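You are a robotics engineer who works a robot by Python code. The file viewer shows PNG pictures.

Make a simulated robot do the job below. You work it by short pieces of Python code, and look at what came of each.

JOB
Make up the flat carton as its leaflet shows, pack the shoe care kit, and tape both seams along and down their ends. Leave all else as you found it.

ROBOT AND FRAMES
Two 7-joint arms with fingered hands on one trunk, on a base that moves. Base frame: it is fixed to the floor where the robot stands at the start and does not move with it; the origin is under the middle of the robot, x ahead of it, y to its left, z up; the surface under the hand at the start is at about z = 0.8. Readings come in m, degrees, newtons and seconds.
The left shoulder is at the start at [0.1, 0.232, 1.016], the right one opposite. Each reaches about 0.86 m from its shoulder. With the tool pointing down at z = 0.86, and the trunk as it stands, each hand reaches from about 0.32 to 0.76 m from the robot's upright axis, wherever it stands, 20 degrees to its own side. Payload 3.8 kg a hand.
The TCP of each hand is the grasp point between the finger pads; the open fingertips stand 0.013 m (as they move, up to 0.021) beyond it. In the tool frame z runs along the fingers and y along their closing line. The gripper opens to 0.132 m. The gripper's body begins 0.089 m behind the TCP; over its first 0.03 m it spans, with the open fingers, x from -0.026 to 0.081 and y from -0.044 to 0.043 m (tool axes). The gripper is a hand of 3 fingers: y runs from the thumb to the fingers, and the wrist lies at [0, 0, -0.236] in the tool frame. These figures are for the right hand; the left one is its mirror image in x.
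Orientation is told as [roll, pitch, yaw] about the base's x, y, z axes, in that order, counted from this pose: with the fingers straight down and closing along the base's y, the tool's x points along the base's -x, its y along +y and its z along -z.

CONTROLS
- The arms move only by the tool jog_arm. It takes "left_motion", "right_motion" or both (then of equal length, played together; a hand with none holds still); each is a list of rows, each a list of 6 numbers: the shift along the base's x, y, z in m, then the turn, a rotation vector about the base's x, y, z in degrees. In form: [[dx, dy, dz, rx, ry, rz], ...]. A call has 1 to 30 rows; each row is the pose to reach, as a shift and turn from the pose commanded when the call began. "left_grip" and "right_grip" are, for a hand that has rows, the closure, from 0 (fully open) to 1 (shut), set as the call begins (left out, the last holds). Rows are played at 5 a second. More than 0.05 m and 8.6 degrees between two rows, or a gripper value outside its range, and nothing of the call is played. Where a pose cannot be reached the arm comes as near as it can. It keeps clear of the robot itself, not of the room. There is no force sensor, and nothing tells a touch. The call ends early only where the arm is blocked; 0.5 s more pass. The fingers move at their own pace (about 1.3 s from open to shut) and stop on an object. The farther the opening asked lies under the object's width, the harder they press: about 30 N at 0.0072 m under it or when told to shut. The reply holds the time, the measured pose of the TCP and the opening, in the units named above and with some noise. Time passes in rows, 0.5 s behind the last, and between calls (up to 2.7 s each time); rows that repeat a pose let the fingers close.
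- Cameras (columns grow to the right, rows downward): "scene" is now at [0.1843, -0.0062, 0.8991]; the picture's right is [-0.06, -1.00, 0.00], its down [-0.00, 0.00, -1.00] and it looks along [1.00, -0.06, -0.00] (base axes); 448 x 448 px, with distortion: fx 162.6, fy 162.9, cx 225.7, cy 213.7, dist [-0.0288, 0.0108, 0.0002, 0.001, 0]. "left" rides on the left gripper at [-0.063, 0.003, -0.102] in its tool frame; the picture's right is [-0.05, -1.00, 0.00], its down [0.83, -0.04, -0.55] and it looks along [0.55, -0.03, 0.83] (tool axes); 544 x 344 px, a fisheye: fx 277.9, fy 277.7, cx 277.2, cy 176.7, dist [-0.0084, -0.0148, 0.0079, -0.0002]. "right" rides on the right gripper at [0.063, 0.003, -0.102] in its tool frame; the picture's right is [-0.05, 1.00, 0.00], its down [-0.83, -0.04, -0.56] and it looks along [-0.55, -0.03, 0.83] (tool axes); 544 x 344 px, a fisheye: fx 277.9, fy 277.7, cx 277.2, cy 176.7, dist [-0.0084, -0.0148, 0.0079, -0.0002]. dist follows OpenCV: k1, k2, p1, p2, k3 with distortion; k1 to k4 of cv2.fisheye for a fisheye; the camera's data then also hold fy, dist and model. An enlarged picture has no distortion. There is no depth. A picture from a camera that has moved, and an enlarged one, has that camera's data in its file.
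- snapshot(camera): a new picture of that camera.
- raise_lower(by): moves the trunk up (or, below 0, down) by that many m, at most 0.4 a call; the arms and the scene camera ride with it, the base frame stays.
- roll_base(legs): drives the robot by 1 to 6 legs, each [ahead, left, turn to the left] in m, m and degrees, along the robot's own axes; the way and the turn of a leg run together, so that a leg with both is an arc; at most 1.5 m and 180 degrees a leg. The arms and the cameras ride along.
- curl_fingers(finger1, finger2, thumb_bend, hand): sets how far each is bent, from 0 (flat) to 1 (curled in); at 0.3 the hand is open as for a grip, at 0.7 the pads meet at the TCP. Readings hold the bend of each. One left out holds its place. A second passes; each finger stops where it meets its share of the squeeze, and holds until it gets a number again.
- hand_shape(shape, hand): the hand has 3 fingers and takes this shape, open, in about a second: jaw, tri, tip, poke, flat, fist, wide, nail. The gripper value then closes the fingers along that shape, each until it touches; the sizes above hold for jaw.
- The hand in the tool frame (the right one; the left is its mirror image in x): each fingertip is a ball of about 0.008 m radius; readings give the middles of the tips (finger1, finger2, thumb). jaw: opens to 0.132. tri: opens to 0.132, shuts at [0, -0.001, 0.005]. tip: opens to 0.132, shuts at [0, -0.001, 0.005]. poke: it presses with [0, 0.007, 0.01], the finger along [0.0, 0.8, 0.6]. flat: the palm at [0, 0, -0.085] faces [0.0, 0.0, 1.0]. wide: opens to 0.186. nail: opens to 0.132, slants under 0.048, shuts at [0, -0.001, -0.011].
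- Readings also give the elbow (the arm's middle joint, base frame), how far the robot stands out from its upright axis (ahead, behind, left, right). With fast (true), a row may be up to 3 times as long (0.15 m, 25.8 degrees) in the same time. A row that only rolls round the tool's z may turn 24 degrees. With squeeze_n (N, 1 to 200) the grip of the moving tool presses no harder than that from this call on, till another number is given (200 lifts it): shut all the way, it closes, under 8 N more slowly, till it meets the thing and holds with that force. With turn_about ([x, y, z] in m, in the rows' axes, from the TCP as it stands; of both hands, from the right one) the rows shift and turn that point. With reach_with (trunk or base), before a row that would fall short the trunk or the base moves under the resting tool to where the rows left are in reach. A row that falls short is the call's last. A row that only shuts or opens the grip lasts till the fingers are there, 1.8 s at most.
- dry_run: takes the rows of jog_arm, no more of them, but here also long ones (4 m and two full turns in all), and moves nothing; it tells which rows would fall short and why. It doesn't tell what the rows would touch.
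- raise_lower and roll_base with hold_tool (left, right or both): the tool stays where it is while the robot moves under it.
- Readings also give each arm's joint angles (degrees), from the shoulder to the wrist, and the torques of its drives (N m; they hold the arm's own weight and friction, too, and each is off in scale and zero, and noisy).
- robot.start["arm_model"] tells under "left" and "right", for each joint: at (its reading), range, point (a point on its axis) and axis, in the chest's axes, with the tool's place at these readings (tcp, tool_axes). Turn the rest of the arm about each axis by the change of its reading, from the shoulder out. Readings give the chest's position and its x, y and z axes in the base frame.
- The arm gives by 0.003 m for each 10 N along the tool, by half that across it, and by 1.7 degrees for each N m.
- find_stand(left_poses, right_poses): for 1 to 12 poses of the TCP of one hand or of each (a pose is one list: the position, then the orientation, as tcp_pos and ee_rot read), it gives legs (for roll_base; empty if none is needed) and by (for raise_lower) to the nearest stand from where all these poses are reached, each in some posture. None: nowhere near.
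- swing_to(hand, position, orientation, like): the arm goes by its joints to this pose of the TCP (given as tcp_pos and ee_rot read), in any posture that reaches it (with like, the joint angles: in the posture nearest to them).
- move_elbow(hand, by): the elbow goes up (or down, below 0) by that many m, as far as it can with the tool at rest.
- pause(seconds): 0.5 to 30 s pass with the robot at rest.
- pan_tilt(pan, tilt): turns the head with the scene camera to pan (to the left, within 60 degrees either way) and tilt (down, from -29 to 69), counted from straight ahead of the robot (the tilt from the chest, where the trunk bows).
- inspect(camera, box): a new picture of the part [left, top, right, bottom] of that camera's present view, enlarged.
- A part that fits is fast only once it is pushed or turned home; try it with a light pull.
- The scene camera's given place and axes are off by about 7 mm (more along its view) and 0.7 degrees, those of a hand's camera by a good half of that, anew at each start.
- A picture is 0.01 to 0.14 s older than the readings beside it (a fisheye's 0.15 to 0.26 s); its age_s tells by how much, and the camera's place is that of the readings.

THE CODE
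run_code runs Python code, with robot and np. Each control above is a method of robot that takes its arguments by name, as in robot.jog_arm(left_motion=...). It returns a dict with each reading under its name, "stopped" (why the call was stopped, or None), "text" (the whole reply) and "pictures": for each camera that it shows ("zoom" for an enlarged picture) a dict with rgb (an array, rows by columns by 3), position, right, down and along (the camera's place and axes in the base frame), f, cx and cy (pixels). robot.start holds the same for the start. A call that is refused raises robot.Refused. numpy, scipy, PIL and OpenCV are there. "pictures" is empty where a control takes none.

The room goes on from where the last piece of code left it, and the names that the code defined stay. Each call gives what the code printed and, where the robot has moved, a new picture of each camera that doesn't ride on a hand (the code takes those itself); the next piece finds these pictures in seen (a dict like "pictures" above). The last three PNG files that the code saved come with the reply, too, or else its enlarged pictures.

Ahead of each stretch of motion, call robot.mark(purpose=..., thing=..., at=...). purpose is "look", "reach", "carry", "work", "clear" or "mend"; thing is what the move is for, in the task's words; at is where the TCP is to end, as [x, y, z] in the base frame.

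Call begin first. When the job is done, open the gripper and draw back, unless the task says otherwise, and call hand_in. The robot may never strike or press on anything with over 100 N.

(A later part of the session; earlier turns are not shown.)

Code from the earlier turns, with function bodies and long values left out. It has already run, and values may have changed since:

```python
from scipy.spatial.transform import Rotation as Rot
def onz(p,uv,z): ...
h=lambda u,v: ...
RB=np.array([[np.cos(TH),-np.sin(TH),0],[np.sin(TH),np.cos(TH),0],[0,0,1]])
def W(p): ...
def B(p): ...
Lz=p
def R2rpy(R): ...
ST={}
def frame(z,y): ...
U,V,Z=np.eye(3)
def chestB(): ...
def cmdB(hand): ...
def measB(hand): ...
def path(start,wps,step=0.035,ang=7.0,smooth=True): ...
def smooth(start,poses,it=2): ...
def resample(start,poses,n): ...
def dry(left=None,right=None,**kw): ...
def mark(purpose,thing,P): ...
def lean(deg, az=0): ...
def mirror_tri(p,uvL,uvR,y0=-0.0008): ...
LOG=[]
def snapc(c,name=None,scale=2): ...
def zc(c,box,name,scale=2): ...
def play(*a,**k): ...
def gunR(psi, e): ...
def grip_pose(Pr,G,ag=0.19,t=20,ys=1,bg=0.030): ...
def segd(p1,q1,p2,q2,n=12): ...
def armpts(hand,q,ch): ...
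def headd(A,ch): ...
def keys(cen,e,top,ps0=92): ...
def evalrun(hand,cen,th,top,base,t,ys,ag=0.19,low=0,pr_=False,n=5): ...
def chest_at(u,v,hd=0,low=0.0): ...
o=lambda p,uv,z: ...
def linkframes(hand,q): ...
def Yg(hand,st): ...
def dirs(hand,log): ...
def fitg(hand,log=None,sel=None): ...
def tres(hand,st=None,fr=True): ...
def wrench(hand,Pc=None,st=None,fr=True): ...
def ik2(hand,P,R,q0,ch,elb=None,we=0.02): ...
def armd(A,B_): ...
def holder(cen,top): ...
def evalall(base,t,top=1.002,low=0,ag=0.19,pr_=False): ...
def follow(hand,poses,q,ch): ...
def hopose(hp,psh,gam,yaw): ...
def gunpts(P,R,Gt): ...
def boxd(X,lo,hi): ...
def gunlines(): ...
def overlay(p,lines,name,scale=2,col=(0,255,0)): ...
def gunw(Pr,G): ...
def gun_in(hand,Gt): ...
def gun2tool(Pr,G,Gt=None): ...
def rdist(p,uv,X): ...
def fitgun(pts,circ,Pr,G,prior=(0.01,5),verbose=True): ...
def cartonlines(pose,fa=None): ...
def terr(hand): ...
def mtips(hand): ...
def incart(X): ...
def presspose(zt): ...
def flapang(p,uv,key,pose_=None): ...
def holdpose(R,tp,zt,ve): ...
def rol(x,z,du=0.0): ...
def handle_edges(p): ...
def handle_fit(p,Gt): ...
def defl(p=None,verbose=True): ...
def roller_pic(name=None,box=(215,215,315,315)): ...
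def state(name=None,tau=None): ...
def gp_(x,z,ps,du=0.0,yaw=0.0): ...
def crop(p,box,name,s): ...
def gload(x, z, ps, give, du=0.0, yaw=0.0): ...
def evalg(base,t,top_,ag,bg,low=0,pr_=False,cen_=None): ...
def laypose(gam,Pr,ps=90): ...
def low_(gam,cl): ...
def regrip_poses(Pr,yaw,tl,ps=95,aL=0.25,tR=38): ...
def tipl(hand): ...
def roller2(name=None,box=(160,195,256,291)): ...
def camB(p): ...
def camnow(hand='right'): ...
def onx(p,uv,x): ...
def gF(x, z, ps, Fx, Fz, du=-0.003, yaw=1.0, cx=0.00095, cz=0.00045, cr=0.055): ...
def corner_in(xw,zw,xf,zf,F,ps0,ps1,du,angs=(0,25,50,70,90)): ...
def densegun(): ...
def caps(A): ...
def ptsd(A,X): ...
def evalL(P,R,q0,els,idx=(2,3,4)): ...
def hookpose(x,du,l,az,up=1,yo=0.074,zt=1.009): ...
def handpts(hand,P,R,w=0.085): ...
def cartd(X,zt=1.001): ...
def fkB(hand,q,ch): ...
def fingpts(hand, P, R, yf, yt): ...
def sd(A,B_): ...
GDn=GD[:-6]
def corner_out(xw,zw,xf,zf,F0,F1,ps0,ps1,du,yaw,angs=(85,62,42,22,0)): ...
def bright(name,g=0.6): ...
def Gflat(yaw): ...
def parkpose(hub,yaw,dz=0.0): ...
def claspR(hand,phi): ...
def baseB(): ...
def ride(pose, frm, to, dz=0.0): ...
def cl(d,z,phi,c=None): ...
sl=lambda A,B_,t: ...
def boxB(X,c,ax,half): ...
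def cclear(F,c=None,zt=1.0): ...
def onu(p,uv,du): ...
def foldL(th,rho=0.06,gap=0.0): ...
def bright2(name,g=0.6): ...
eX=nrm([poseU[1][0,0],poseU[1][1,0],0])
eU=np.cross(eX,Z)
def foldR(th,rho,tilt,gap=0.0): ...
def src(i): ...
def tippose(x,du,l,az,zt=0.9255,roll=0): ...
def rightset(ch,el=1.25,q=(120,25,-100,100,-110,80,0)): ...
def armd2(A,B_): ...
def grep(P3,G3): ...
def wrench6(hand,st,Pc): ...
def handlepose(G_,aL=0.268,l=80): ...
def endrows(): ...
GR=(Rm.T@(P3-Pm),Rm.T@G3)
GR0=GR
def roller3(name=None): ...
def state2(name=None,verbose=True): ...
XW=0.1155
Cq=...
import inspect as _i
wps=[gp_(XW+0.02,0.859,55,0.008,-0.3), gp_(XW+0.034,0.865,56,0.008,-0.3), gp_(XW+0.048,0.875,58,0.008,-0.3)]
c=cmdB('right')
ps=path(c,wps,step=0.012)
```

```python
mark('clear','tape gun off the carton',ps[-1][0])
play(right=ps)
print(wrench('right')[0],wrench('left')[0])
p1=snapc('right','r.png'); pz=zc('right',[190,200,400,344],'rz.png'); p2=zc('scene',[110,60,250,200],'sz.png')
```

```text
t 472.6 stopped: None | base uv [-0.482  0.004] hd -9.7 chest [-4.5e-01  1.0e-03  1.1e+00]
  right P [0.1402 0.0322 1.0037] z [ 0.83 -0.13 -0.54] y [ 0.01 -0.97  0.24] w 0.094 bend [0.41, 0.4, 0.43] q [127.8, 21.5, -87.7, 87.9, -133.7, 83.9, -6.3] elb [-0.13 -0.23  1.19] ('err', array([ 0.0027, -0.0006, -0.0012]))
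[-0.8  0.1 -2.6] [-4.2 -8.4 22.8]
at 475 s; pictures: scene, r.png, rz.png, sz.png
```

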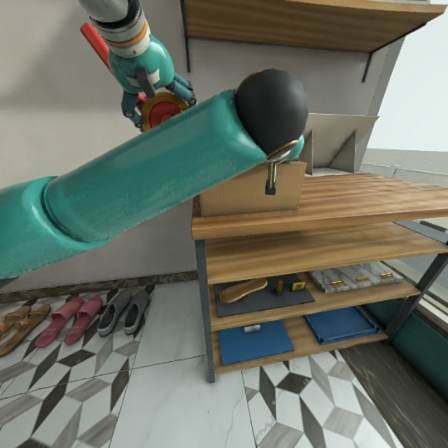

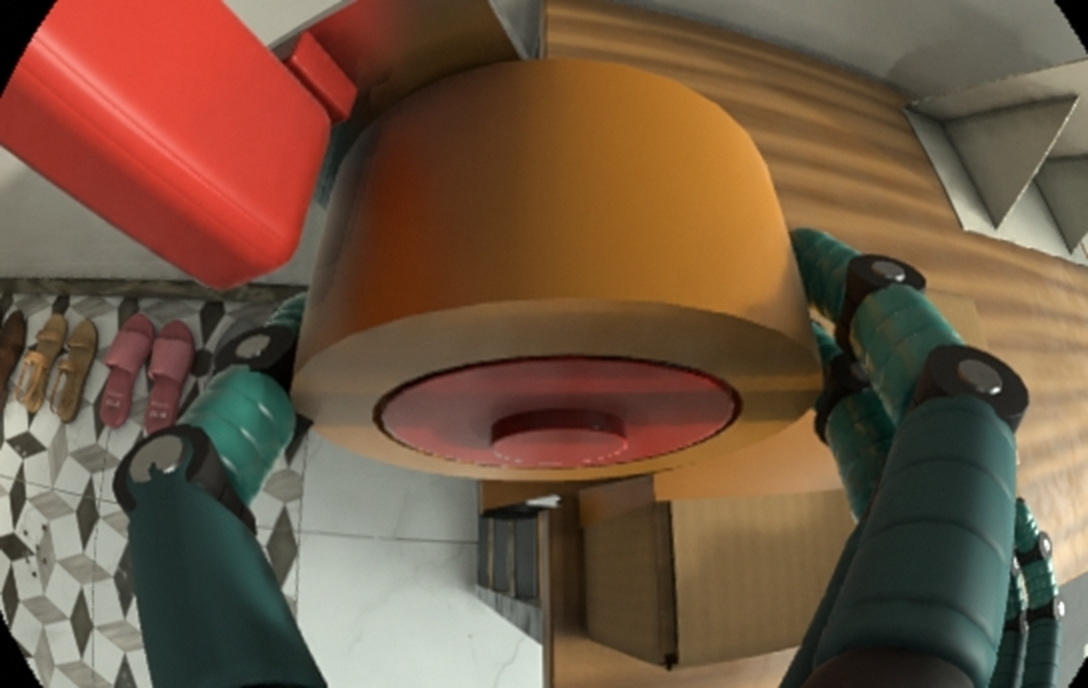

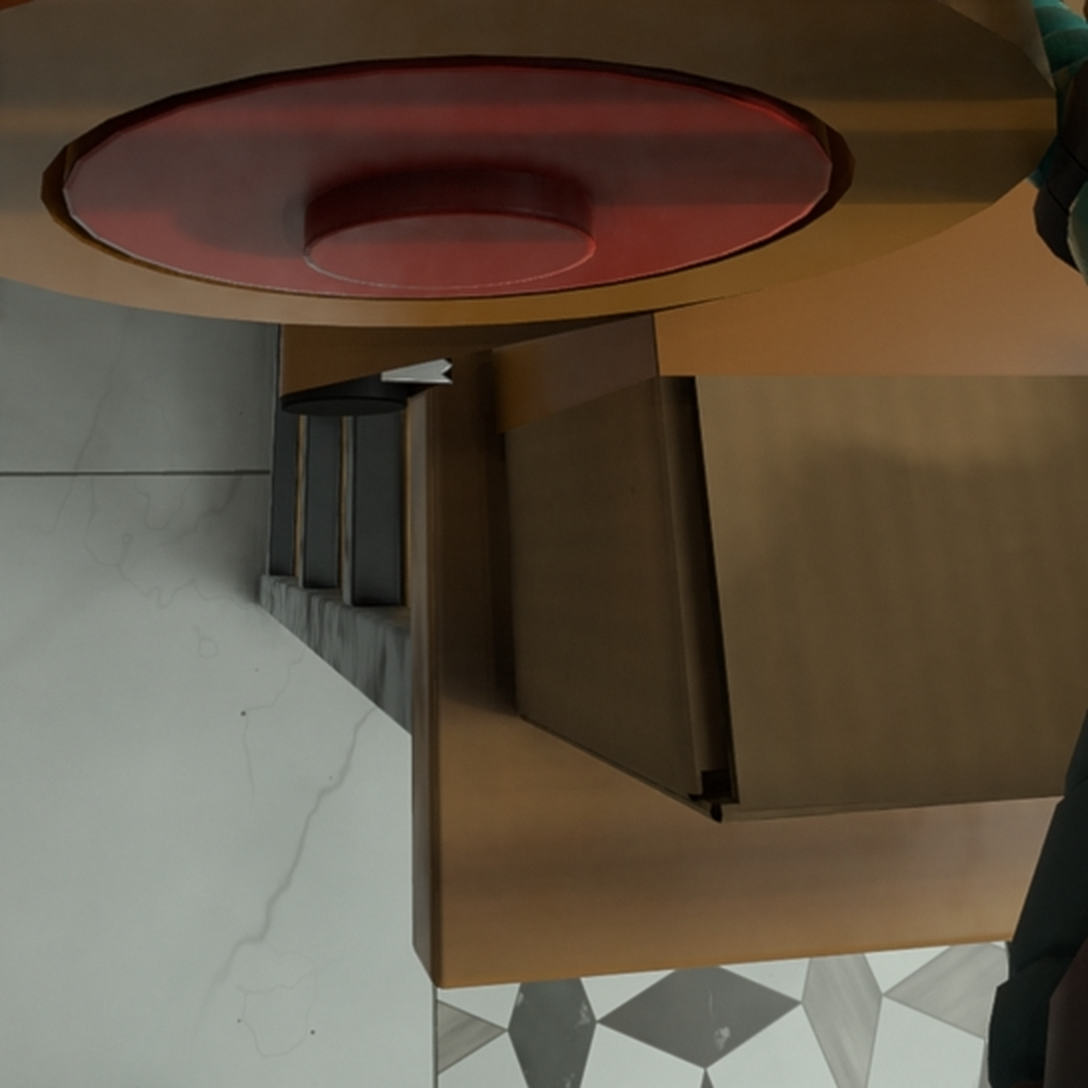

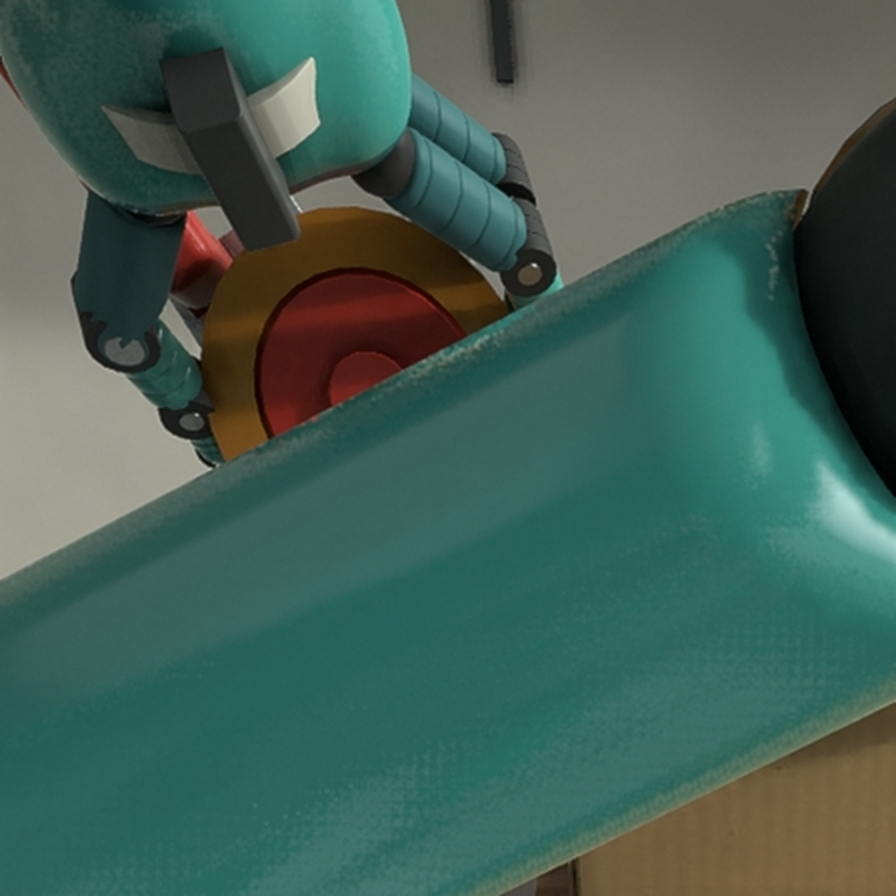

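```python
import time
print({k:ST[k] for k in ST if k not in('pictures','text')})
for hub,yaw in(((0.544,-0.2005),0),((0.53,-0.2005),0),((0.53,-0.205),-10)):
    PK=parkpose(hub,yaw,0.0); wr=PK[0]-PK[1][:,2]*0.236
    print(hub,yaw,PK[0].round(3),'wrist',wr.round(3),'z',PK[1][:,2].round(2),'y',PK[1][:,1].round(2))
    r=robot.find_stand(right_poses=[W(PK[0]).tolist()+list(map(float,R2rpy(RB@PK[1])))]); print(r['text'])
```

```text
{'robot x, y, heading': [-0.1502, 0.1286, -2.3], 'stopped': None, 'time_s': 472.6, 'left_tcp_pos': [0.4379, -0.006, 0.9321], 'left_ee_rot': [4.0, 78.6, 162.6], 'left_gripper_width': 0.0, 'left_shape': 'wide', 'left_bend': [0.71, 0.73, 0.72], 'left_fingertips': [[-0.0121, 0.0065, 0.0058], [0.0132, 0.001, 0.0038], [0.0002, 0.0035, 0.0003]], 'left_joint angles': [68.9, 14.8, -50.5, 104.5, -19.7, -70.2, -30.3], 'left_joint torques': [3.64, 6.49, 1.55, -3.86, 2.12, -4.18, -0.25], 'left_elbow': [0.169, 0.3543, 0.8777], 'right_tcp_pos': [0.4629, 0.237, 1.0037], 'right_ee_rot': [24.2, 53.9, -152.1], 'right_gripper_width': 0.094, 'right_shape': 'jaw', 'right_bend': [0.41, 0.4, 0.43], 'right_fingertips': [[0.0126, 0.056, 0.0046], [-0.0116, 0.0573, 0.0052], [-0.0005, -0.0585, 0.0053]], 'right_joint angles': [127.8, 21.5, -87.7, 87.9, -133.7, 83.9, -6.3], 'right_joint torques': [24.46, 6.65, 6.16, -2.59, -1.6, 0.3, -0.01], 'right_elbow': [0.2296, -0.0527, 1.1859], 'trunk travel left (down, up)': [-0.399, 0.082], 'stands out': [0.643, 0.28, 0.314, 0.304], 'chest position': [-0.1188, 0.1303, 1.0999], 'chest axes': [[0.914, -0.0318, -0.4044], [0.0349, 0.9994, 0.0003], [0.4042, -0.0144, 0.9146]], 'head pan, tilt': [-0.1, 25.1], "left joints allow a turn about the tool's z of": [100.0, -100.0], "right joints allow a turn about the tool's z of": [200.0, -180.0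], 'stopped in leg 1': "the robot was blocked (the scanner: something stands in the base's way); the commanded pose is now the measured one", 'stopped in row 12 (right hand)': 'the arm was blocked; the commanded pose is now the measured one'}
(0.544, -0.2005) 0 [ 0.541 -0.207  0.835] wrist [ 0.502 -0.332  1.032] z [ 0.17  0.53 -0.83] y [-0.95  0.31  0.01]
legs: [[0.45, 0.375, 0.0], [0.0, 0.0, 15.0]]
by: -0.1
(0.53, -0.2005) 0 [ 0.527 -0.207  0.835] wrist [ 0.488 -0.332  1.032] z [ 0.17  0.53 -0.83] y [-0.95  0.31  0.01]
legs: [[0.225, -0.15, 0.0], [0.0, 0.0, 60.0]]
by: -0.1
(0.53, -0.205) -10 [ 0.526 -0.211  0.835] wrist [ 0.466 -0.327  1.032] z [ 0.26  0.49 -0.83] y [-0.88  0.47  0.01]
legs: [[0.225, -0.15, 0.0], [0.0, 0.0, 60.0]]
by: -0.1
at 478 s; pictures: scene
```

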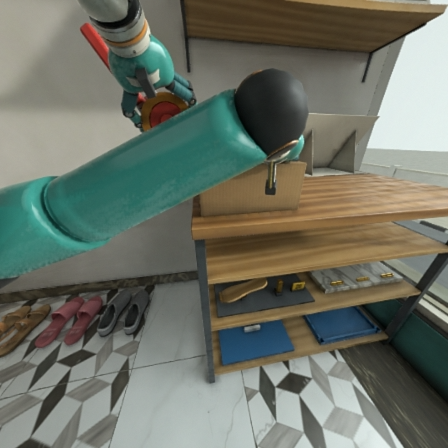

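```python
last=None
for L_ in LOG:
    x,y,hh=L_['robot x, y, heading']; b=B([x,y,0]); cp=B(L_['chest position']); key=(round(b[0],2),round(b[1],2),round(hh-7.4),round(cp[2],2))
    if key!=last: print(L_['time_s'],b[:2].round(3),round(hh-7.4,1),cp.round(3),L_.get('stands out'),L_.get('stopped')); last=key
t0=time.time()
for S,low in[((-0.26,-0.30,0),0.16),((-0.26,-0.30,0),0.20),((-0.27,-0.28,15),0.16),((-0.28,-0.25,20),0.16),((-0.28,-0.25,20),0.12),((-0.30,-0.25,30),0.16)]:
    ch=chest_at(*S,low=low); sh=armpts('right',np.zeros(7),ch)['sh']
    out=[]
    for hub,yaw in(((0.544,-0.2005),0),((0.525,-0.205),0),((0.525,-0.205),-10)):
        PK=parkpose(hub,yaw,0.0); wr=PK[0]-PK[1][:,2]*0.236
        s=ik2('right',*PK,[90,20,-60,40,-60,70,-100],ch); out.append((round(np.linalg.norm(wr-sh),3),s['ep'],s['m'],s['q'].tolist()))
    print(S,low,sh.round(3)); [print('   ',o_) for o_ in out]
print(time.time()-t0)
```

```text
32.3 [-0.24 -0.39] -0.2 [-0.258 -0.39   1.181] [0.675, 0.28, 0.317, 0.574] None
73.0 [-0.247 -0.275] 0.2 [-0.265 -0.276  1.183] [0.63, 0.28, 0.453, 0.578] None
152.6 [-0.247 -0.274] 0.2 [-0.267 -0.275  1.185] [0.759, 0.28, 0.423, 0.628] None
155.1 [-0.247 -0.274] 0.2 [-0.197 -0.276  1.025] [0.759, 0.284, 0.495, 0.631] None
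164.4 [-0.374 -0.152] -7.8 [-0.322 -0.158  1.026] [0.758, 0.284, 0.463, 0.631] None
166.9 [-0.374 -0.152] -7.8 [-0.389 -0.149  1.184] [0.759, 0.28, 0.395, 0.629] None
179.1 [-0.374 -0.152] -7.8 [-0.391 -0.148  1.185] [0.667, 0.28, 0.337, 0.3] None
189.2 [-0.374 -0.152] -7.8 [-0.391 -0.147  1.184] [0.637, 0.28, 0.306, 0.602] None
266.5 [-0.374 -0.152] -7.8 [-0.394 -0.148  1.186] [0.601, 0.28, 0.341, 0.605] None
269.2 [-0.374 -0.152] -7.8 [-0.394 -0.148  1.184] [0.601, 0.28, 0.341, 0.584] None
284.0 [-0.453 -0.15 ] -7.7 [-0.471 -0.148  1.183] [0.651, 0.28, 0.411, 0.507] None
309.3 [-0.314 -0.303] 0.2 [-0.328 -0.303  1.182] [0.679, 0.28, 0.574, 0.476] None
310.9 [-0.314 -0.303] 0.2 [-0.278 -0.302  1.104] [0.678, 0.28, 0.596, 0.523] None
403.6 [-0.482  0.004] -9.7 [-0.45   0.002  1.1  ] [0.685, 0.28, 0.453, 0.611] None
(-0.26, -0.3, 0) 0.16 [-0.197 -0.543  1.015]
    (np.float64(0.73), 0.0518, 9, [120.0, 13.0, -75.0, 11.0, -65.0, 57.0, 37.0])
    (np.float64(0.711), 0.0382, 9, [121.0, 14.0, -76.0, 11.0, -64.0, 60.0, 36.0])
    (np.float64(0.692), 0.0262, 9, [121.0, 13.0, -78.0, 11.0, -65.0, 58.0, 47.0])
(-0.26, -0.3, 0) 0.2 [-0.182 -0.543  0.974]
    (np.float64(0.718), 0.0408, 9, [129.0, 16.0, -73.0, 11.0, -67.0, 63.0, 38.0])
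    (np.float64(0.698), 0.0276, 9, [130.0, 16.0, -75.0, 11.0, -64.0, 66.0, 38.0])
    (np.float64(0.68), 0.0157, 9, [131.0, 15.0, -78.0, 11.0, -65.0, 63.0, 49.0])
(-0.27, -0.28, 15) 0.16 [-0.146 -0.498  1.015]
    (np.float64(0.669), 0.0111, 9, [117.0, 32.0, -78.0, 11.0, -59.0, 68.0, 33.0])
    (np.float64(0.65), 0.0, 20, [115.0, 37.0, -73.0, 22.0, -65.0, 68.0, 39.0])
    (np.float64(0.631), 0.0, 39, [113.0, 45.0, -74.0, 41.0, -73.0, 60.0, 61.0])
(-0.28, -0.25, 20) 0.16 [-0.138 -0.457  1.015]
    (np.float64(0.652), 0.0006, 12, [114.0, 42.0, -73.0, 14.0, -61.0, 72.0, 31.0])
    (np.float64(0.632), 0.0, 37, [110.0, 54.0, -74.0, 39.0, -64.0, 66.0, 43.0])
    (np.float64(0.613), 0.0, 50, [109.0, 58.0, -73.0, 52.0, -72.0, 59.0, 62.0])
(-0.28, -0.25, 20) 0.12 [-0.152 -0.462  1.057]
    (np.float64(0.667), 0.0126, 9, [104.0, 37.0, -68.0, 11.0, -65.0, 67.0, 28.0])
    (np.float64(0.648), 0.0002, 15, [104.0, 40.0, -72.0, 17.0, -62.0, 68.0, 31.0])
    (np.float64(0.628), 0.0, 38, [102.0, 50.0, -76.0, 40.0, -67.0, 56.0, 54.0])
(-0.3, -0.25, 30) 0.16 [-0.124 -0.429  1.015]
    (np.float64(0.633), 0.0, 33, [105.0, 63.0, -67.0, 35.0, -65.0, 69.0, 39.0])
    (np.float64(0.614), 0.0, 46, [99.0, 69.0, -61.0, 48.0, -70.0, 67.0, 46.0])
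    (np.float64(0.594), 0.0, 55, [98.0, 73.0, -62.0, 59.0, -75.0, 60.0, 64.0])
3.987511157989502
at 478 s; pictures: none, as the robot has not moved
```

```python
from PIL import Image
for n,p in(('a.png',Lz),):
    print(type(p),p.keys() if hasattr(p,'keys') else None); im=Image.fromarray(np.array(p['rgb']).astype('uint8')); im=im.resize((im.width*2,im.height*2),Image.LANCZOS); im.save(n)
    print(p['position'],p['along'],p['f'])
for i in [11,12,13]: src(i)
print(robot.start['text'][:3000])
```

```text
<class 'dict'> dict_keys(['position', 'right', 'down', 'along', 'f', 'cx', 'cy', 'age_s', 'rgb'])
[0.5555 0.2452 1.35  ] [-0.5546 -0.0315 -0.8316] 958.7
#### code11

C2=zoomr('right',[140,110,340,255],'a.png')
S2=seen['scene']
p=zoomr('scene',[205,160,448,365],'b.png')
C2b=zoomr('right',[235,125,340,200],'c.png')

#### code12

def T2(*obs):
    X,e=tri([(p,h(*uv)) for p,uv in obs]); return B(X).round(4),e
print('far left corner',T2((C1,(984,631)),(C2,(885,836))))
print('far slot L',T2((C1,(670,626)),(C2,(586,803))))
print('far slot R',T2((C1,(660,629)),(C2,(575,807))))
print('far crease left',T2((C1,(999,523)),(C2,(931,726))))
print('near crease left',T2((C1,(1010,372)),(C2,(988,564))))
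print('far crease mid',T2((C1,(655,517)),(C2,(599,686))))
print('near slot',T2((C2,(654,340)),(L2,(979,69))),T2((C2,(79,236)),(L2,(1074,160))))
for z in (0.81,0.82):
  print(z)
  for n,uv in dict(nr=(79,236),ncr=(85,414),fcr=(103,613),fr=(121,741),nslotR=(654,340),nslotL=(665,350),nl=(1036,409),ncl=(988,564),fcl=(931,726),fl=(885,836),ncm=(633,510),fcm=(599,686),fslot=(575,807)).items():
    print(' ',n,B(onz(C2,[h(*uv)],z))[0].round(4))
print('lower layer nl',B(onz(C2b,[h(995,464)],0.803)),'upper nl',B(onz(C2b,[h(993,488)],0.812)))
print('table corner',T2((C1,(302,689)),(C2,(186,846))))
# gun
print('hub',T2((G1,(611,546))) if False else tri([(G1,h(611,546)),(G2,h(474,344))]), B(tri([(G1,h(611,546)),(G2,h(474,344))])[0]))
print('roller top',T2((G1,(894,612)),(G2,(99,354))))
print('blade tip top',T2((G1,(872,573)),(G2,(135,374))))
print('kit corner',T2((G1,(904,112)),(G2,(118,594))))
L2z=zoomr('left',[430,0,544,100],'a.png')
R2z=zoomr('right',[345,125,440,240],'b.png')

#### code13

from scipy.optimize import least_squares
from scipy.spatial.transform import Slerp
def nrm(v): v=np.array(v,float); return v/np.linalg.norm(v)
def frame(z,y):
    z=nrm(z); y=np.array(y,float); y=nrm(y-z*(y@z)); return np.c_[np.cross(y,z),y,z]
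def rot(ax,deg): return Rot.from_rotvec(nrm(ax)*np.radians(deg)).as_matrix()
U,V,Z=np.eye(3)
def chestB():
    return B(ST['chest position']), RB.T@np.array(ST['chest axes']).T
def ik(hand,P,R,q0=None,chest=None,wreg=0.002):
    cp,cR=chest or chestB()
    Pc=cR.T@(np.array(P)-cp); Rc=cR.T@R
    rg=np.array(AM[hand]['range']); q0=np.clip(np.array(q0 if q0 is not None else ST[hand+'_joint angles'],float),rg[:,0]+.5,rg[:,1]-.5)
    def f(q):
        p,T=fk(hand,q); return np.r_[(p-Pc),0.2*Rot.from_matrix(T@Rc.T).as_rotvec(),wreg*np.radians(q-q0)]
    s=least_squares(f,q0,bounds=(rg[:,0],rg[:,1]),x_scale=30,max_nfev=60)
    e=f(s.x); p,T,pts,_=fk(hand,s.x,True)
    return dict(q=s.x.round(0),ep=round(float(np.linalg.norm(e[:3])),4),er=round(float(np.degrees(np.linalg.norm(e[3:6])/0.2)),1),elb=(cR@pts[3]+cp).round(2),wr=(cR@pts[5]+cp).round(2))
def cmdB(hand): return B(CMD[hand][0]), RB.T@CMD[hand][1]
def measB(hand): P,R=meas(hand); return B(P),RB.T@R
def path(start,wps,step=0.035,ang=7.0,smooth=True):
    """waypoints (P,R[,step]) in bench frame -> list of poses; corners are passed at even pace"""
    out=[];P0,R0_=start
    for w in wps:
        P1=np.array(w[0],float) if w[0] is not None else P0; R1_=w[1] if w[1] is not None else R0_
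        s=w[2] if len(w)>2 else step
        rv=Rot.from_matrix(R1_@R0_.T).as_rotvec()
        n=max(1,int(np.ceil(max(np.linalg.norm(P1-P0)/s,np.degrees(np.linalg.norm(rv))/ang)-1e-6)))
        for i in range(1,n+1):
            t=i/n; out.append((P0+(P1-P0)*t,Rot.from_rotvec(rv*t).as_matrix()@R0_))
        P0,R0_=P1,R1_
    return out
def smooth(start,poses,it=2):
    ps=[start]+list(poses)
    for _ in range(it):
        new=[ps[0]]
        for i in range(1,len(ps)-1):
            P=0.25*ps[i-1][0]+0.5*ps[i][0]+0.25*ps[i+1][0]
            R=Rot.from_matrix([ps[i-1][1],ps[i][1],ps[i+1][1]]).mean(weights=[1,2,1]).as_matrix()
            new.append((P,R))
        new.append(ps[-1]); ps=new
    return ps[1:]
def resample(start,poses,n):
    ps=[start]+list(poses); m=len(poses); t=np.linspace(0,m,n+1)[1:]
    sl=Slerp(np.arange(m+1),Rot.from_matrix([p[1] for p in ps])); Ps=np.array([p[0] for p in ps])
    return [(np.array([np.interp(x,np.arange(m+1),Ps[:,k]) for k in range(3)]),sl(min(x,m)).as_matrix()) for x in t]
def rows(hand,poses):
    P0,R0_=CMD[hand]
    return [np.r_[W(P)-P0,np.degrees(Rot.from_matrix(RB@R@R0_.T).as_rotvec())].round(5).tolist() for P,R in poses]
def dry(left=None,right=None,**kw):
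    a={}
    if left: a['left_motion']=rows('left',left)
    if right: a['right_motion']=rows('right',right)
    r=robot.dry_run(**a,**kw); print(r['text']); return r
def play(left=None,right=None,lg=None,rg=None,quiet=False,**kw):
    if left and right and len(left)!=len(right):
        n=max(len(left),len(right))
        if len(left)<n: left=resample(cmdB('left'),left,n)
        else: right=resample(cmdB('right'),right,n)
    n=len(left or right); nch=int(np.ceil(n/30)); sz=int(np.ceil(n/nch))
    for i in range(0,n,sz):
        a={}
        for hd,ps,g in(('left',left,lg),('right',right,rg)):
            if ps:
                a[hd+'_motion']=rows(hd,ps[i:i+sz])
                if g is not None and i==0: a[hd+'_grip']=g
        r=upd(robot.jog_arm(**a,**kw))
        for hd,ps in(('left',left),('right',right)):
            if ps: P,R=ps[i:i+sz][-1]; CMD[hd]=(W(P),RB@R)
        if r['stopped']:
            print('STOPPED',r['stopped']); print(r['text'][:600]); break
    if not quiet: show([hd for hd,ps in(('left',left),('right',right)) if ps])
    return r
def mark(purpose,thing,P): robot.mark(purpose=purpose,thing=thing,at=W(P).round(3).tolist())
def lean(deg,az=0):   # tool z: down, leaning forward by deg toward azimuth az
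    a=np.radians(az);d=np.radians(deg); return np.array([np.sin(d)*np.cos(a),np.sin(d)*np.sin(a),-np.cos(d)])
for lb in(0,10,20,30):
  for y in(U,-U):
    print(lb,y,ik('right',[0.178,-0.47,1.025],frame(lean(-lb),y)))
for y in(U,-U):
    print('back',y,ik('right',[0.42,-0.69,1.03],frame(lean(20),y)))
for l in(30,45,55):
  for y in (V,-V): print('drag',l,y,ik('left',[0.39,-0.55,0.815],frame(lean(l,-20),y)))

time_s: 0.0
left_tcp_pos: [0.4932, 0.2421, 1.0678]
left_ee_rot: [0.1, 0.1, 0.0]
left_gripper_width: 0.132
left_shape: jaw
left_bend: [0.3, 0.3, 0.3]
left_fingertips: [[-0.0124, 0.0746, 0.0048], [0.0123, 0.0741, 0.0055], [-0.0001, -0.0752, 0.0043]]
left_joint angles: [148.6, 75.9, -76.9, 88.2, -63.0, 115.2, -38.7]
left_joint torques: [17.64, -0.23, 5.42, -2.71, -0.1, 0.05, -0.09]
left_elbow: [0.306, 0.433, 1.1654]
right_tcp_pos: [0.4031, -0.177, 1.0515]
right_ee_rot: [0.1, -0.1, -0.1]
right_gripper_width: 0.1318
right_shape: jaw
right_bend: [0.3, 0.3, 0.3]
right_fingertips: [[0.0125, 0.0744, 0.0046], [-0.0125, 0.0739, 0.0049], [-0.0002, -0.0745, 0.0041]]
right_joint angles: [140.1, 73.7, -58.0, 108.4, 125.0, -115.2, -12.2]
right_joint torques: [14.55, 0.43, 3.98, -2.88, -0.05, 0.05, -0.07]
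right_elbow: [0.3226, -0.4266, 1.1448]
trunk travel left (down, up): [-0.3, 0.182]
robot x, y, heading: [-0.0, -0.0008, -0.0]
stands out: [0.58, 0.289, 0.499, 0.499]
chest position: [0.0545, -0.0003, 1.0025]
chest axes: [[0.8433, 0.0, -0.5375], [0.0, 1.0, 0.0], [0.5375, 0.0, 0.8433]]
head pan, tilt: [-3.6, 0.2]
at 478 s; pictures: a.png
```

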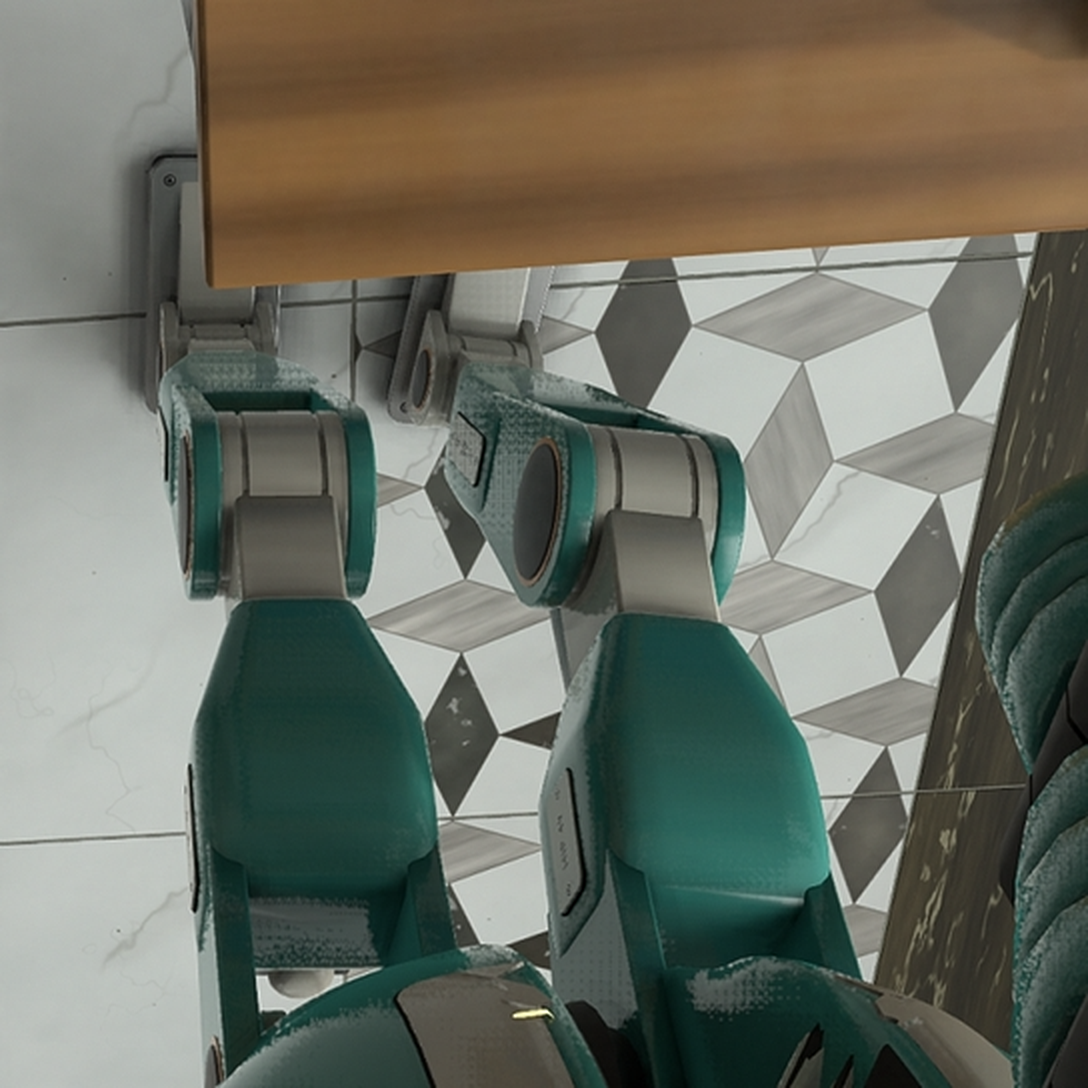

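```python
print('knee',mirror_tri(Lz,h(272,415),h(648,432)),mirror_tri(Lz,h(285,497),h(655,515)),'toe',onz(Lz,[h(150,157)],0.02))
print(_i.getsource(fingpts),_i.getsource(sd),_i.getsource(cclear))
S2_=(-0.29,-0.265,22.0); now=baseB(); ch=chestB()
HUB=(0.536,-0.203); YAW=-3
PK=parkpose(HUB,YAW,0.0)
for low in(0.14,0.16):
    c2=chest_at(*S2_,low=low); s=ik2('right',*PK,[105,60,-68,38,-65,68,40],c2); print(low,s['q'],s['ep'],s['m'],{k:v.round(2) for k,v in s['A'].items()})
Rt=ride(parkpose((0.33,-0.26),0,0.25),S2_,now)
PR,RR=cmdB('right'); PL,RL=cmdB('left')
Rp=path((PR,RR),[(PR+np.array([-0.004,0.005,0.09]),RR,0.03),(np.array([0.125,0.01,1.17]),sl(RR,Rt[1],0.1),0.035),(np.array([0.10,-0.13,1.19]),sl(RR,Rt[1],0.5),0.04),(Rt[0],Rt[1],0.04)],ang=8)
Rp=smooth((PR,RR),Rp,2)
Pl1=measB('left')[0]+Z*0.016-eU*0.004
RLe=frame(lean(55,-40),RL[:,1]); Lt=(np.array([-0.05,0.19,1.0]),RLe)
La_=resample((PL,RL),[(Pl1,RL)],3)
Lb_=smooth((Pl1,RL),path((Pl1,RL),[(Pl1+eX*0.06-eU*0.045+Z*0.002,RL,0.03),(np.array([-0.02,0.0,0.955]),sl(RL,RLe,0.2),0.04),(Lt[0],Lt[1],0.04)],ang=8),1)
Lp=La_+Lb_; print(len(Rp),len(Lp))
Lp=Lp+[Lp[-1]]*(len(Rp)-len(Lp))
def handpts(hand,P,R,yf=0.06):
    return fingpts(hand,P,R,yf,yf)
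def chk2(Lp,Rp,ch):
    qL=ST['left_joint angles']; qR=ST['right_joint angles']
    for a_,b_ in zip(Lp,Rp):
        sL=ik2('left',*a_,qL,ch,elb=0.88,we=0.005); sR=ik2('right',*b_,qR,ch,elb=1.25,we=0.005); qL,qR=sL['q'],sR['q']
        gp=b_[0]+b_[1]@GR[0]+GDn@(b_[1]@GR[1]).T; F=fingpts('left',*a_,0.03,0.03); FR=fingpts('right',*b_,0.057,0.057); gp4=np.c_[gp,0*gp[:,0]]
        print(a_[0].round(2),qL,qR,'arm %.2f'%armd2(sL['A'],sR['A']),'hands %.2f'%sd(F,FR),'gun-L %.2f'%sd(F,gp4),'gun-cart %.3f'%cclear(gp4,zt=0.915),'L-cart %.3f'%cclear(F,zt=0.915),'gun u>%.2f z<%.2f'%(gp[:,0].min(),gp[:,2].max()),'head %.2f %.2f'%(headd(sL['A'],ch),headd(sR['A'],ch)))
chk2(Lp,Rp,ch)
r=dry(left=Lp,right=Rp)
```

```text
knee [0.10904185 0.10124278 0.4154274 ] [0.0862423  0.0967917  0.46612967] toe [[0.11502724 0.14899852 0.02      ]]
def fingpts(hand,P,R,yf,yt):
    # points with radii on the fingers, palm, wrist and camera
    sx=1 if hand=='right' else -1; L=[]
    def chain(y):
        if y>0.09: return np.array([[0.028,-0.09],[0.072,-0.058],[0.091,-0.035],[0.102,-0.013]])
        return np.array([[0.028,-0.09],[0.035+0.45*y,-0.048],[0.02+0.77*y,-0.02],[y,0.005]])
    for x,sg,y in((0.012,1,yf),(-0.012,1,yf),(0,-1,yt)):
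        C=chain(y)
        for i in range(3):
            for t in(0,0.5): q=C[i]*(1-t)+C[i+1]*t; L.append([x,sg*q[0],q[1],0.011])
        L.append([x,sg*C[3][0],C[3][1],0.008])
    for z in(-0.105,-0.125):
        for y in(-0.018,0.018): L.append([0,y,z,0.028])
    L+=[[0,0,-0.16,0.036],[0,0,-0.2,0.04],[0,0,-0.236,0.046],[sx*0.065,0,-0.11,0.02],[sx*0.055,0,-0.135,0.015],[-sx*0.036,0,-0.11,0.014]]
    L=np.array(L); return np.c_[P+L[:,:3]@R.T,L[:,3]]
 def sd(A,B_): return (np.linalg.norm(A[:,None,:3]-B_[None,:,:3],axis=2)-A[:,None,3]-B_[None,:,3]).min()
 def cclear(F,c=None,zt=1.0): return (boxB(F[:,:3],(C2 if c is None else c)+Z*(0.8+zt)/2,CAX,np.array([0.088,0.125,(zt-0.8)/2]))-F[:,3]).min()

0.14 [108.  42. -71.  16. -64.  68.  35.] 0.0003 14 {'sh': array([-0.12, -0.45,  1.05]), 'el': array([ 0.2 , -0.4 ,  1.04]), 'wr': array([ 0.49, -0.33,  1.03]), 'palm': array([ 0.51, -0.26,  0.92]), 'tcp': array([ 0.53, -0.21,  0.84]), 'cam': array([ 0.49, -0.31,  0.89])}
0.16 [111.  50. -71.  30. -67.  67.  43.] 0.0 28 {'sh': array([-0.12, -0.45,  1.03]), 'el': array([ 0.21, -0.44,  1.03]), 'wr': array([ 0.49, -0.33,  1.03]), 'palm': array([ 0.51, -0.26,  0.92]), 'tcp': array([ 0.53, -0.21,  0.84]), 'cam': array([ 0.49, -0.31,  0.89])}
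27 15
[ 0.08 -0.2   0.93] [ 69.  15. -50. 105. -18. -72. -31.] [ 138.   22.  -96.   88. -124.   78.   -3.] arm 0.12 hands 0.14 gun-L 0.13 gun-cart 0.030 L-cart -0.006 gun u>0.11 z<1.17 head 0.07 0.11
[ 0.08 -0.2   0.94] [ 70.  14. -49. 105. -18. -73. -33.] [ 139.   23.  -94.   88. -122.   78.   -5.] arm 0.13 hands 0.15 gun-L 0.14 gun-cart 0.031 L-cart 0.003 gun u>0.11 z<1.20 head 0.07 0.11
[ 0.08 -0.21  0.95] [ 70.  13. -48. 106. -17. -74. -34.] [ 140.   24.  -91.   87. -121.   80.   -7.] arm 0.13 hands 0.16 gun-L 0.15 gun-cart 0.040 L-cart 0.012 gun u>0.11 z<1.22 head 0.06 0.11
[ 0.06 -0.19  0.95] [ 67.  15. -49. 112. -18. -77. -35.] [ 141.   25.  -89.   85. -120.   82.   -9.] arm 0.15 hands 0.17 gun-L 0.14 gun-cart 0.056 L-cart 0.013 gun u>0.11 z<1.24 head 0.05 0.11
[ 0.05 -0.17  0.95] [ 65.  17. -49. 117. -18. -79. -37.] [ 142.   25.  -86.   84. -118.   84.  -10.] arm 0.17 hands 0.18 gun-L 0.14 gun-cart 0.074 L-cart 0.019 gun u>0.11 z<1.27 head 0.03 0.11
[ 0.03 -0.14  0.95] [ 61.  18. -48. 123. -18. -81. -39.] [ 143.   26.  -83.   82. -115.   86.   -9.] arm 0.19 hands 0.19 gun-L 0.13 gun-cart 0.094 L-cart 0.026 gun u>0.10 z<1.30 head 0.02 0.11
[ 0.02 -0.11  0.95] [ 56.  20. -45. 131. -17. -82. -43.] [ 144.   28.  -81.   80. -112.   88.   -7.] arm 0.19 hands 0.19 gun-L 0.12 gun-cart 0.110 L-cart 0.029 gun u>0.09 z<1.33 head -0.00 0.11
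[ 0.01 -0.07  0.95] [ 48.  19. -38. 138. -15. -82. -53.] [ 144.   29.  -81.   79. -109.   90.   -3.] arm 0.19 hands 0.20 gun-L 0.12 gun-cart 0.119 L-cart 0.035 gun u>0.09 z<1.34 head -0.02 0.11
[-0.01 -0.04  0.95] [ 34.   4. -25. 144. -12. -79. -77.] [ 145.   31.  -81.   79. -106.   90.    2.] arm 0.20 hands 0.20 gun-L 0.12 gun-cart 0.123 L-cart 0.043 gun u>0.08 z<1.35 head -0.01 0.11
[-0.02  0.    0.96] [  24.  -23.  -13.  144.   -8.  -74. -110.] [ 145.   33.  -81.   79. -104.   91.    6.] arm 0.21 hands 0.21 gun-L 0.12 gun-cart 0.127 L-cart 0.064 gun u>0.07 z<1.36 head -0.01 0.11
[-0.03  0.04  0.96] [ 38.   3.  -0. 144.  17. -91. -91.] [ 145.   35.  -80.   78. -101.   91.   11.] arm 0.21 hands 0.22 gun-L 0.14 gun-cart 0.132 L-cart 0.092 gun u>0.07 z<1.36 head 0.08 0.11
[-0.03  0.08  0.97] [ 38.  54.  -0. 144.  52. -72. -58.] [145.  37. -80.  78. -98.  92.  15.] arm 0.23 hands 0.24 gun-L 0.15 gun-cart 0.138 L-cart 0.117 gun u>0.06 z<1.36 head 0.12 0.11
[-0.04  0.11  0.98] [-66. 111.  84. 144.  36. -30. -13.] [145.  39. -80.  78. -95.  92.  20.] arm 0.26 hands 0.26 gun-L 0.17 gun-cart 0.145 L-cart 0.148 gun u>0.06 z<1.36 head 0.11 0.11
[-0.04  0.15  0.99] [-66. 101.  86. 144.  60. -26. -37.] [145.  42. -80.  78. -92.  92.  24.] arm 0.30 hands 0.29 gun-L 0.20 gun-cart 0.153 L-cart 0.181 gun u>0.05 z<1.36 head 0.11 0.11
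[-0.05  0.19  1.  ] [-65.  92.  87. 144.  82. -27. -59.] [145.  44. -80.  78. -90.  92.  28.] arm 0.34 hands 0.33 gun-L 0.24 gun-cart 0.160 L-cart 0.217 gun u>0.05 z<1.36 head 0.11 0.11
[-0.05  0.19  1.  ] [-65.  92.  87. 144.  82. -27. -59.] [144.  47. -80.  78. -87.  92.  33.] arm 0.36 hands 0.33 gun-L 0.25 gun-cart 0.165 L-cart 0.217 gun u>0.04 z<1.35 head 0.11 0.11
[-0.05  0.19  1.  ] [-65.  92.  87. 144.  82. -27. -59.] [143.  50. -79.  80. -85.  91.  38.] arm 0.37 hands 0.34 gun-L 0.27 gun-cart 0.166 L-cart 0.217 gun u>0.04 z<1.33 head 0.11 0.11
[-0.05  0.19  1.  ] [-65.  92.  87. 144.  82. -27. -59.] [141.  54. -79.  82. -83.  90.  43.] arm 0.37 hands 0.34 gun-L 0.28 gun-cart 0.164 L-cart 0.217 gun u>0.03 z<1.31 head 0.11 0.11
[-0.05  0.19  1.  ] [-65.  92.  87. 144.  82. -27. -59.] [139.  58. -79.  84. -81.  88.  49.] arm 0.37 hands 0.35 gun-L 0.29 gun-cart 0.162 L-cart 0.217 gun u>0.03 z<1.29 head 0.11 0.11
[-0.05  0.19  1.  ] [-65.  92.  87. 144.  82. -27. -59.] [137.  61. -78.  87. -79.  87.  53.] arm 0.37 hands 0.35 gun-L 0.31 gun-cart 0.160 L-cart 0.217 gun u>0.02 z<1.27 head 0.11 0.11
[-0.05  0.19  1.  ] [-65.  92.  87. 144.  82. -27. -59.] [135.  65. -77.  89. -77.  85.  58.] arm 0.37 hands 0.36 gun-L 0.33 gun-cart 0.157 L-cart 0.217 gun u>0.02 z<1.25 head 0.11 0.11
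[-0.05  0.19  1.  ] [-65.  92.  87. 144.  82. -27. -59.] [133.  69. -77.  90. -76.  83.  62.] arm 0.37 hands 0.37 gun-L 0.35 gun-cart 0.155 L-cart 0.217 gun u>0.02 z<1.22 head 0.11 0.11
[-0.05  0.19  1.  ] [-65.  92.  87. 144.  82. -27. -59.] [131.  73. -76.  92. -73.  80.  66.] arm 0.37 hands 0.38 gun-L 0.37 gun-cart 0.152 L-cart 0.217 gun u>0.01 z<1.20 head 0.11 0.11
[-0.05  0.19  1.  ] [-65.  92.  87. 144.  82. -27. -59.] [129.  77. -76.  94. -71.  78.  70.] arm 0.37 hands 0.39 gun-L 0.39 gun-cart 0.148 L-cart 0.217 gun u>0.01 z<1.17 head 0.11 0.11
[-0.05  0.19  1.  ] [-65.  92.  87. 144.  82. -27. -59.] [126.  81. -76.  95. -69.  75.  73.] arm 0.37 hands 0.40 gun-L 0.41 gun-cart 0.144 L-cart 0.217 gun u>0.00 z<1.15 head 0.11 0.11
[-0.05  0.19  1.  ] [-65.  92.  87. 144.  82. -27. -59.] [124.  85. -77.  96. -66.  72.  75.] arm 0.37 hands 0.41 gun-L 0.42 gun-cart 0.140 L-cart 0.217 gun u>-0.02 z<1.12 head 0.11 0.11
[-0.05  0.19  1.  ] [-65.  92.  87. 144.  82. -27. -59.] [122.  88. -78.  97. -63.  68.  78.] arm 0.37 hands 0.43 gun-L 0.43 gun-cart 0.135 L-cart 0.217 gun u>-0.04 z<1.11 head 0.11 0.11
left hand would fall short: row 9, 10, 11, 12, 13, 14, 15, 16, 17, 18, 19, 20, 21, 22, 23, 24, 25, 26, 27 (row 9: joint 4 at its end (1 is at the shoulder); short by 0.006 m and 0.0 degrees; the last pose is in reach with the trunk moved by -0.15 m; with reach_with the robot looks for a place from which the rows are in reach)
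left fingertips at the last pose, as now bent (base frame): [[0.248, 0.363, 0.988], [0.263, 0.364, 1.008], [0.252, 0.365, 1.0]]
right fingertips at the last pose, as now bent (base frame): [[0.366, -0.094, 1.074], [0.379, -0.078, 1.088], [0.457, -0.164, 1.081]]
at 480 s; pictures: scene
```

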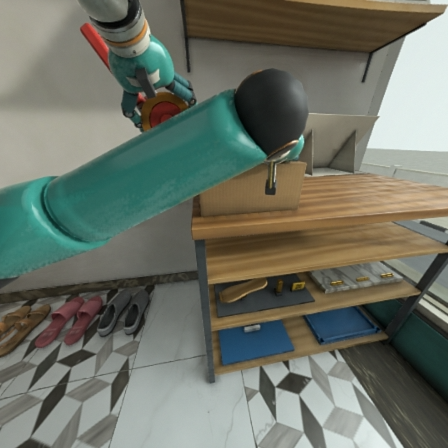

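```python
RLe=frame(lean(52,-40),RL[:,1]); Lt=(np.array([0.075,0.19,1.0]),RLe)
La_=resample((PL,RL),[(Pl1,RL)],3)
Lb_=smooth((Pl1,RL),path((Pl1,RL),[(Pl1+eX*0.10-eU*0.014+Z*0.004,RL,0.025),(np.array([0.06,0.03,0.955]),sl(RL,RLe,0.35),0.033),(Lt[0],Lt[1],0.035)],ang=8),1)
Lp=La_+Lb_
Rp=path((PR,RR),[(PR+np.array([0.0,0.006,0.10]),RR,0.034),(np.array([0.135,0.01,1.18]),sl(RR,Rt[1],0.15),0.035),(np.array([0.11,-0.12,1.20]),sl(RR,Rt[1],0.55),0.04),(Rt[0],Rt[1],0.04)],ang=8.3)
Rp=smooth((PR,RR),Rp,2); print(len(Lp),len(Rp),np.degrees(np.linalg.norm(Rot.from_matrix(Rt[1]@RR.T).as_rotvec())))
Lp=Lp+[Lp[-1]]*(len(Rp)-len(Lp))
chk2(Lp,Rp,ch)
r=dry(left=Lp,right=Rp)
```

```text
18 23 162.43530368952065
[ 0.08 -0.2   0.93] [ 69.  15. -50. 105. -18. -72. -31.] [ 138.   23.  -94.   88. -124.   78.   -4.] arm 0.13 hands 0.14 gun-L 0.14 gun-cart 0.030 L-cart -0.006 gun u>0.11 z<1.18 head 0.07 0.11
[ 0.08 -0.2   0.94] [ 70.  14. -49. 105. -18. -73. -33.] [ 140.   23.  -92.   86. -121.   80.   -8.] arm 0.14 hands 0.16 gun-L 0.15 gun-cart 0.040 L-cart 0.003 gun u>0.11 z<1.22 head 0.07 0.11
[ 0.08 -0.21  0.95] [ 70.  13. -48. 106. -17. -74. -34.] [ 141.   24.  -88.   83. -119.   82.  -10.] arm 0.15 hands 0.18 gun-L 0.16 gun-cart 0.061 L-cart 0.012 gun u>0.11 z<1.25 head 0.06 0.11
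[ 0.08 -0.19  0.95] [ 68.  16. -48. 110. -17. -75. -35.] [ 142.   25.  -85.   80. -116.   84.  -10.] arm 0.17 hands 0.18 gun-L 0.15 gun-cart 0.084 L-cart 0.013 gun u>0.11 z<1.29 head 0.06 0.11
[ 0.07 -0.17  0.95] [ 66.  18. -47. 114. -16. -76. -36.] [ 143.   25.  -82.   76. -113.   87.   -8.] arm 0.19 hands 0.18 gun-L 0.15 gun-cart 0.106 L-cart 0.014 gun u>0.10 z<1.32 head 0.05 0.11
[ 0.07 -0.15  0.95] [ 64.  21. -46. 118. -15. -76. -37.] [ 144.   26.  -81.   73. -110.   89.   -5.] arm 0.20 hands 0.18 gun-L 0.14 gun-cart 0.124 L-cart 0.015 gun u>0.10 z<1.34 head 0.05 0.11
[ 0.07 -0.13  0.95] [ 63.  23. -45. 122. -14. -77. -37.] [ 145.   27.  -80.   71. -106.   90.   -0.] arm 0.20 hands 0.17 gun-L 0.14 gun-cart 0.134 L-cart 0.015 gun u>0.09 z<1.36 head 0.04 0.11
[ 0.06 -0.1   0.95] [ 61.  26. -44. 125. -12. -77. -38.] [ 145.   29.  -80.   71. -103.   91.    5.] arm 0.20 hands 0.17 gun-L 0.13 gun-cart 0.140 L-cart 0.016 gun u>0.08 z<1.36 head 0.04 0.11
[ 0.06 -0.08  0.95] [ 58.  30. -40. 129.  -8. -77. -40.] [ 146.   31.  -80.   70. -100.   92.   10.] arm 0.20 hands 0.17 gun-L 0.12 gun-cart 0.145 L-cart 0.017 gun u>0.08 z<1.37 head 0.04 0.11
[ 0.06 -0.05  0.95] [ 55.  32. -36. 133.  -2. -77. -43.] [146.  33. -80.  70. -97.  92.  16.] arm 0.21 hands 0.17 gun-L 0.12 gun-cart 0.151 L-cart 0.018 gun u>0.07 z<1.37 head 0.04 0.11
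[ 0.06 -0.02  0.95] [ 52.  35. -30. 136.   3. -77. -46.] [146.  36. -80.  70. -94.  92.  21.] arm 0.22 hands 0.18 gun-L 0.13 gun-cart 0.159 L-cart 0.018 gun u>0.07 z<1.37 head 0.06 0.11
[0.06 0.   0.95] [ 49.  37. -24. 138.  10. -77. -50.] [146.  38. -80.  70. -90.  92.  26.] arm 0.23 hands 0.19 gun-L 0.15 gun-cart 0.168 L-cart 0.019 gun u>0.06 z<1.36 head 0.08 0.11
[0.06 0.03 0.96] [ 46.  40. -18. 140.  18. -77. -52.] [145.  41. -80.  70. -88.  92.  31.] arm 0.25 hands 0.20 gun-L 0.15 gun-cart 0.176 L-cart 0.028 gun u>0.06 z<1.36 head 0.10 0.11
[0.06 0.06 0.96] [ 45.  45. -11. 140.  29. -77. -54.] [144.  44. -79.  71. -85.  92.  36.] arm 0.27 hands 0.22 gun-L 0.16 gun-cart 0.181 L-cart 0.055 gun u>0.05 z<1.35 head 0.12 0.11
[0.07 0.09 0.97] [ 44.  51.  -3. 139.  41. -77. -57.] [143.  49. -79.  74. -82.  91.  43.] arm 0.29 hands 0.24 gun-L 0.18 gun-cart 0.181 L-cart 0.088 gun u>0.05 z<1.33 head 0.12 0.11
[0.07 0.13 0.98] [ 42.  55.   4. 136.  52. -77. -60.] [141.  54. -78.  78. -80.  89.  49.] arm 0.32 hands 0.27 gun-L 0.20 gun-cart 0.177 L-cart 0.121 gun u>0.04 z<1.30 head 0.12 0.11
[0.07 0.16 0.99] [ 40.  59.  10. 133.  62. -78. -65.] [138.  59. -78.  82. -78.  87.  55.] arm 0.36 hands 0.30 gun-L 0.23 gun-cart 0.172 L-cart 0.154 gun u>0.03 z<1.27 head 0.12 0.11
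[0.08 0.19 1.  ] [ 39.  62.  16. 128.  71. -80. -71.] [136.  64. -77.  86. -76.  85.  60.] arm 0.38 hands 0.34 gun-L 0.28 gun-cart 0.167 L-cart 0.188 gun u>0.03 z<1.25 head 0.12 0.11
[0.08 0.19 1.  ] [ 39.  62.  16. 128.  71. -80. -71.] [133.  69. -76.  89. -74.  82.  65.] arm 0.38 hands 0.35 gun-L 0.30 gun-cart 0.162 L-cart 0.188 gun u>0.02 z<1.22 head 0.12 0.11
[0.08 0.19 1.  ] [ 39.  62.  16. 128.  71. -80. -71.] [130.  74. -76.  92. -72.  79.  69.] arm 0.38 hands 0.37 gun-L 0.33 gun-cart 0.156 L-cart 0.188 gun u>0.02 z<1.19 head 0.12 0.11
[0.08 0.19 1.  ] [ 39.  62.  16. 128.  71. -80. -71.] [127.  79. -76.  94. -70.  76.  73.] arm 0.38 hands 0.38 gun-L 0.36 gun-cart 0.150 L-cart 0.188 gun u>0.01 z<1.16 head 0.12 0.11
[0.08 0.19 1.  ] [ 39.  62.  16. 128.  71. -80. -71.] [125.  84. -77.  96. -67.  72.  76.] arm 0.38 hands 0.40 gun-L 0.38 gun-cart 0.142 L-cart 0.188 gun u>-0.01 z<1.13 head 0.12 0.11
[0.08 0.19 1.  ] [ 39.  62.  16. 128.  71. -80. -71.] [122.  88. -78.  97. -63.  68.  78.] arm 0.38 hands 0.42 gun-L 0.41 gun-cart 0.135 L-cart 0.188 gun u>-0.04 z<1.11 head 0.12 0.11
every row is in reach
left fingertips at the last pose, as now bent (base frame): [[0.371, 0.379, 0.988], [0.387, 0.38, 1.007], [0.376, 0.382, 1.0]]
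right fingertips at the last pose, as now bent (base frame): [[0.366, -0.094, 1.074], [0.379, -0.078, 1.088], [0.457, -0.164, 1.081]]
at 482 s; pictures: scene
```

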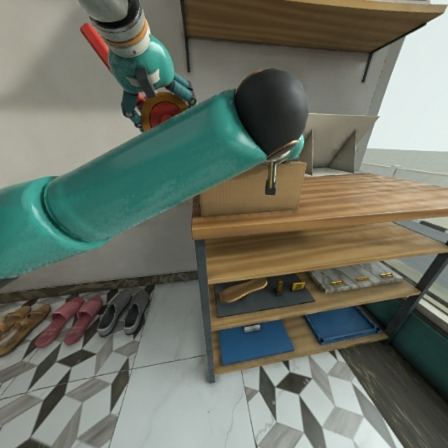

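```python
mark('carry','tape gun back to its place',Rp[-1][0])
r=play(left=Lp,right=Rp)
pr=snapc('right','r.png'); pl=snapc('left','l.png'); ps_=snapc('scene','s.png')
print(ST['stands out'])
```

```text
t 487.4 stopped: None | base uv [-0.482  0.004] hd -9.7 chest [-0.45   0.002  1.103]
  left P [0.0773 0.1905 0.9996] z [ 0.6  -0.51 -0.62] y [-0.58 -0.81  0.11] w 0.0 bend [0.72, 0.73, 0.72] q [30.6, 86.8, 7.4, 127.0, 79.2, -53.3, -63.4] elb [-0.26  0.53  1.07] ('err', array([ 0.0023,  0.0005, -0.0004]))
  right P [ 0.0432 -0.3208  1.0849] z [ 0.42  0.37 -0.83] y [-0.64  0.77  0.01] w 0.0945 bend [0.41, 0.4, 0.41] q [95.5, 81.5, -40.7, 96.5, -75.1, 81.0, 82.9] elb [-0.3  -0.53  1.15] ('err', array([ 0.0008,  0.0009, -0.0002]))
[0.633, 0.28, 0.627, 0.567]
at 490 s; pictures: scene, r.png, l.png, s.png
```

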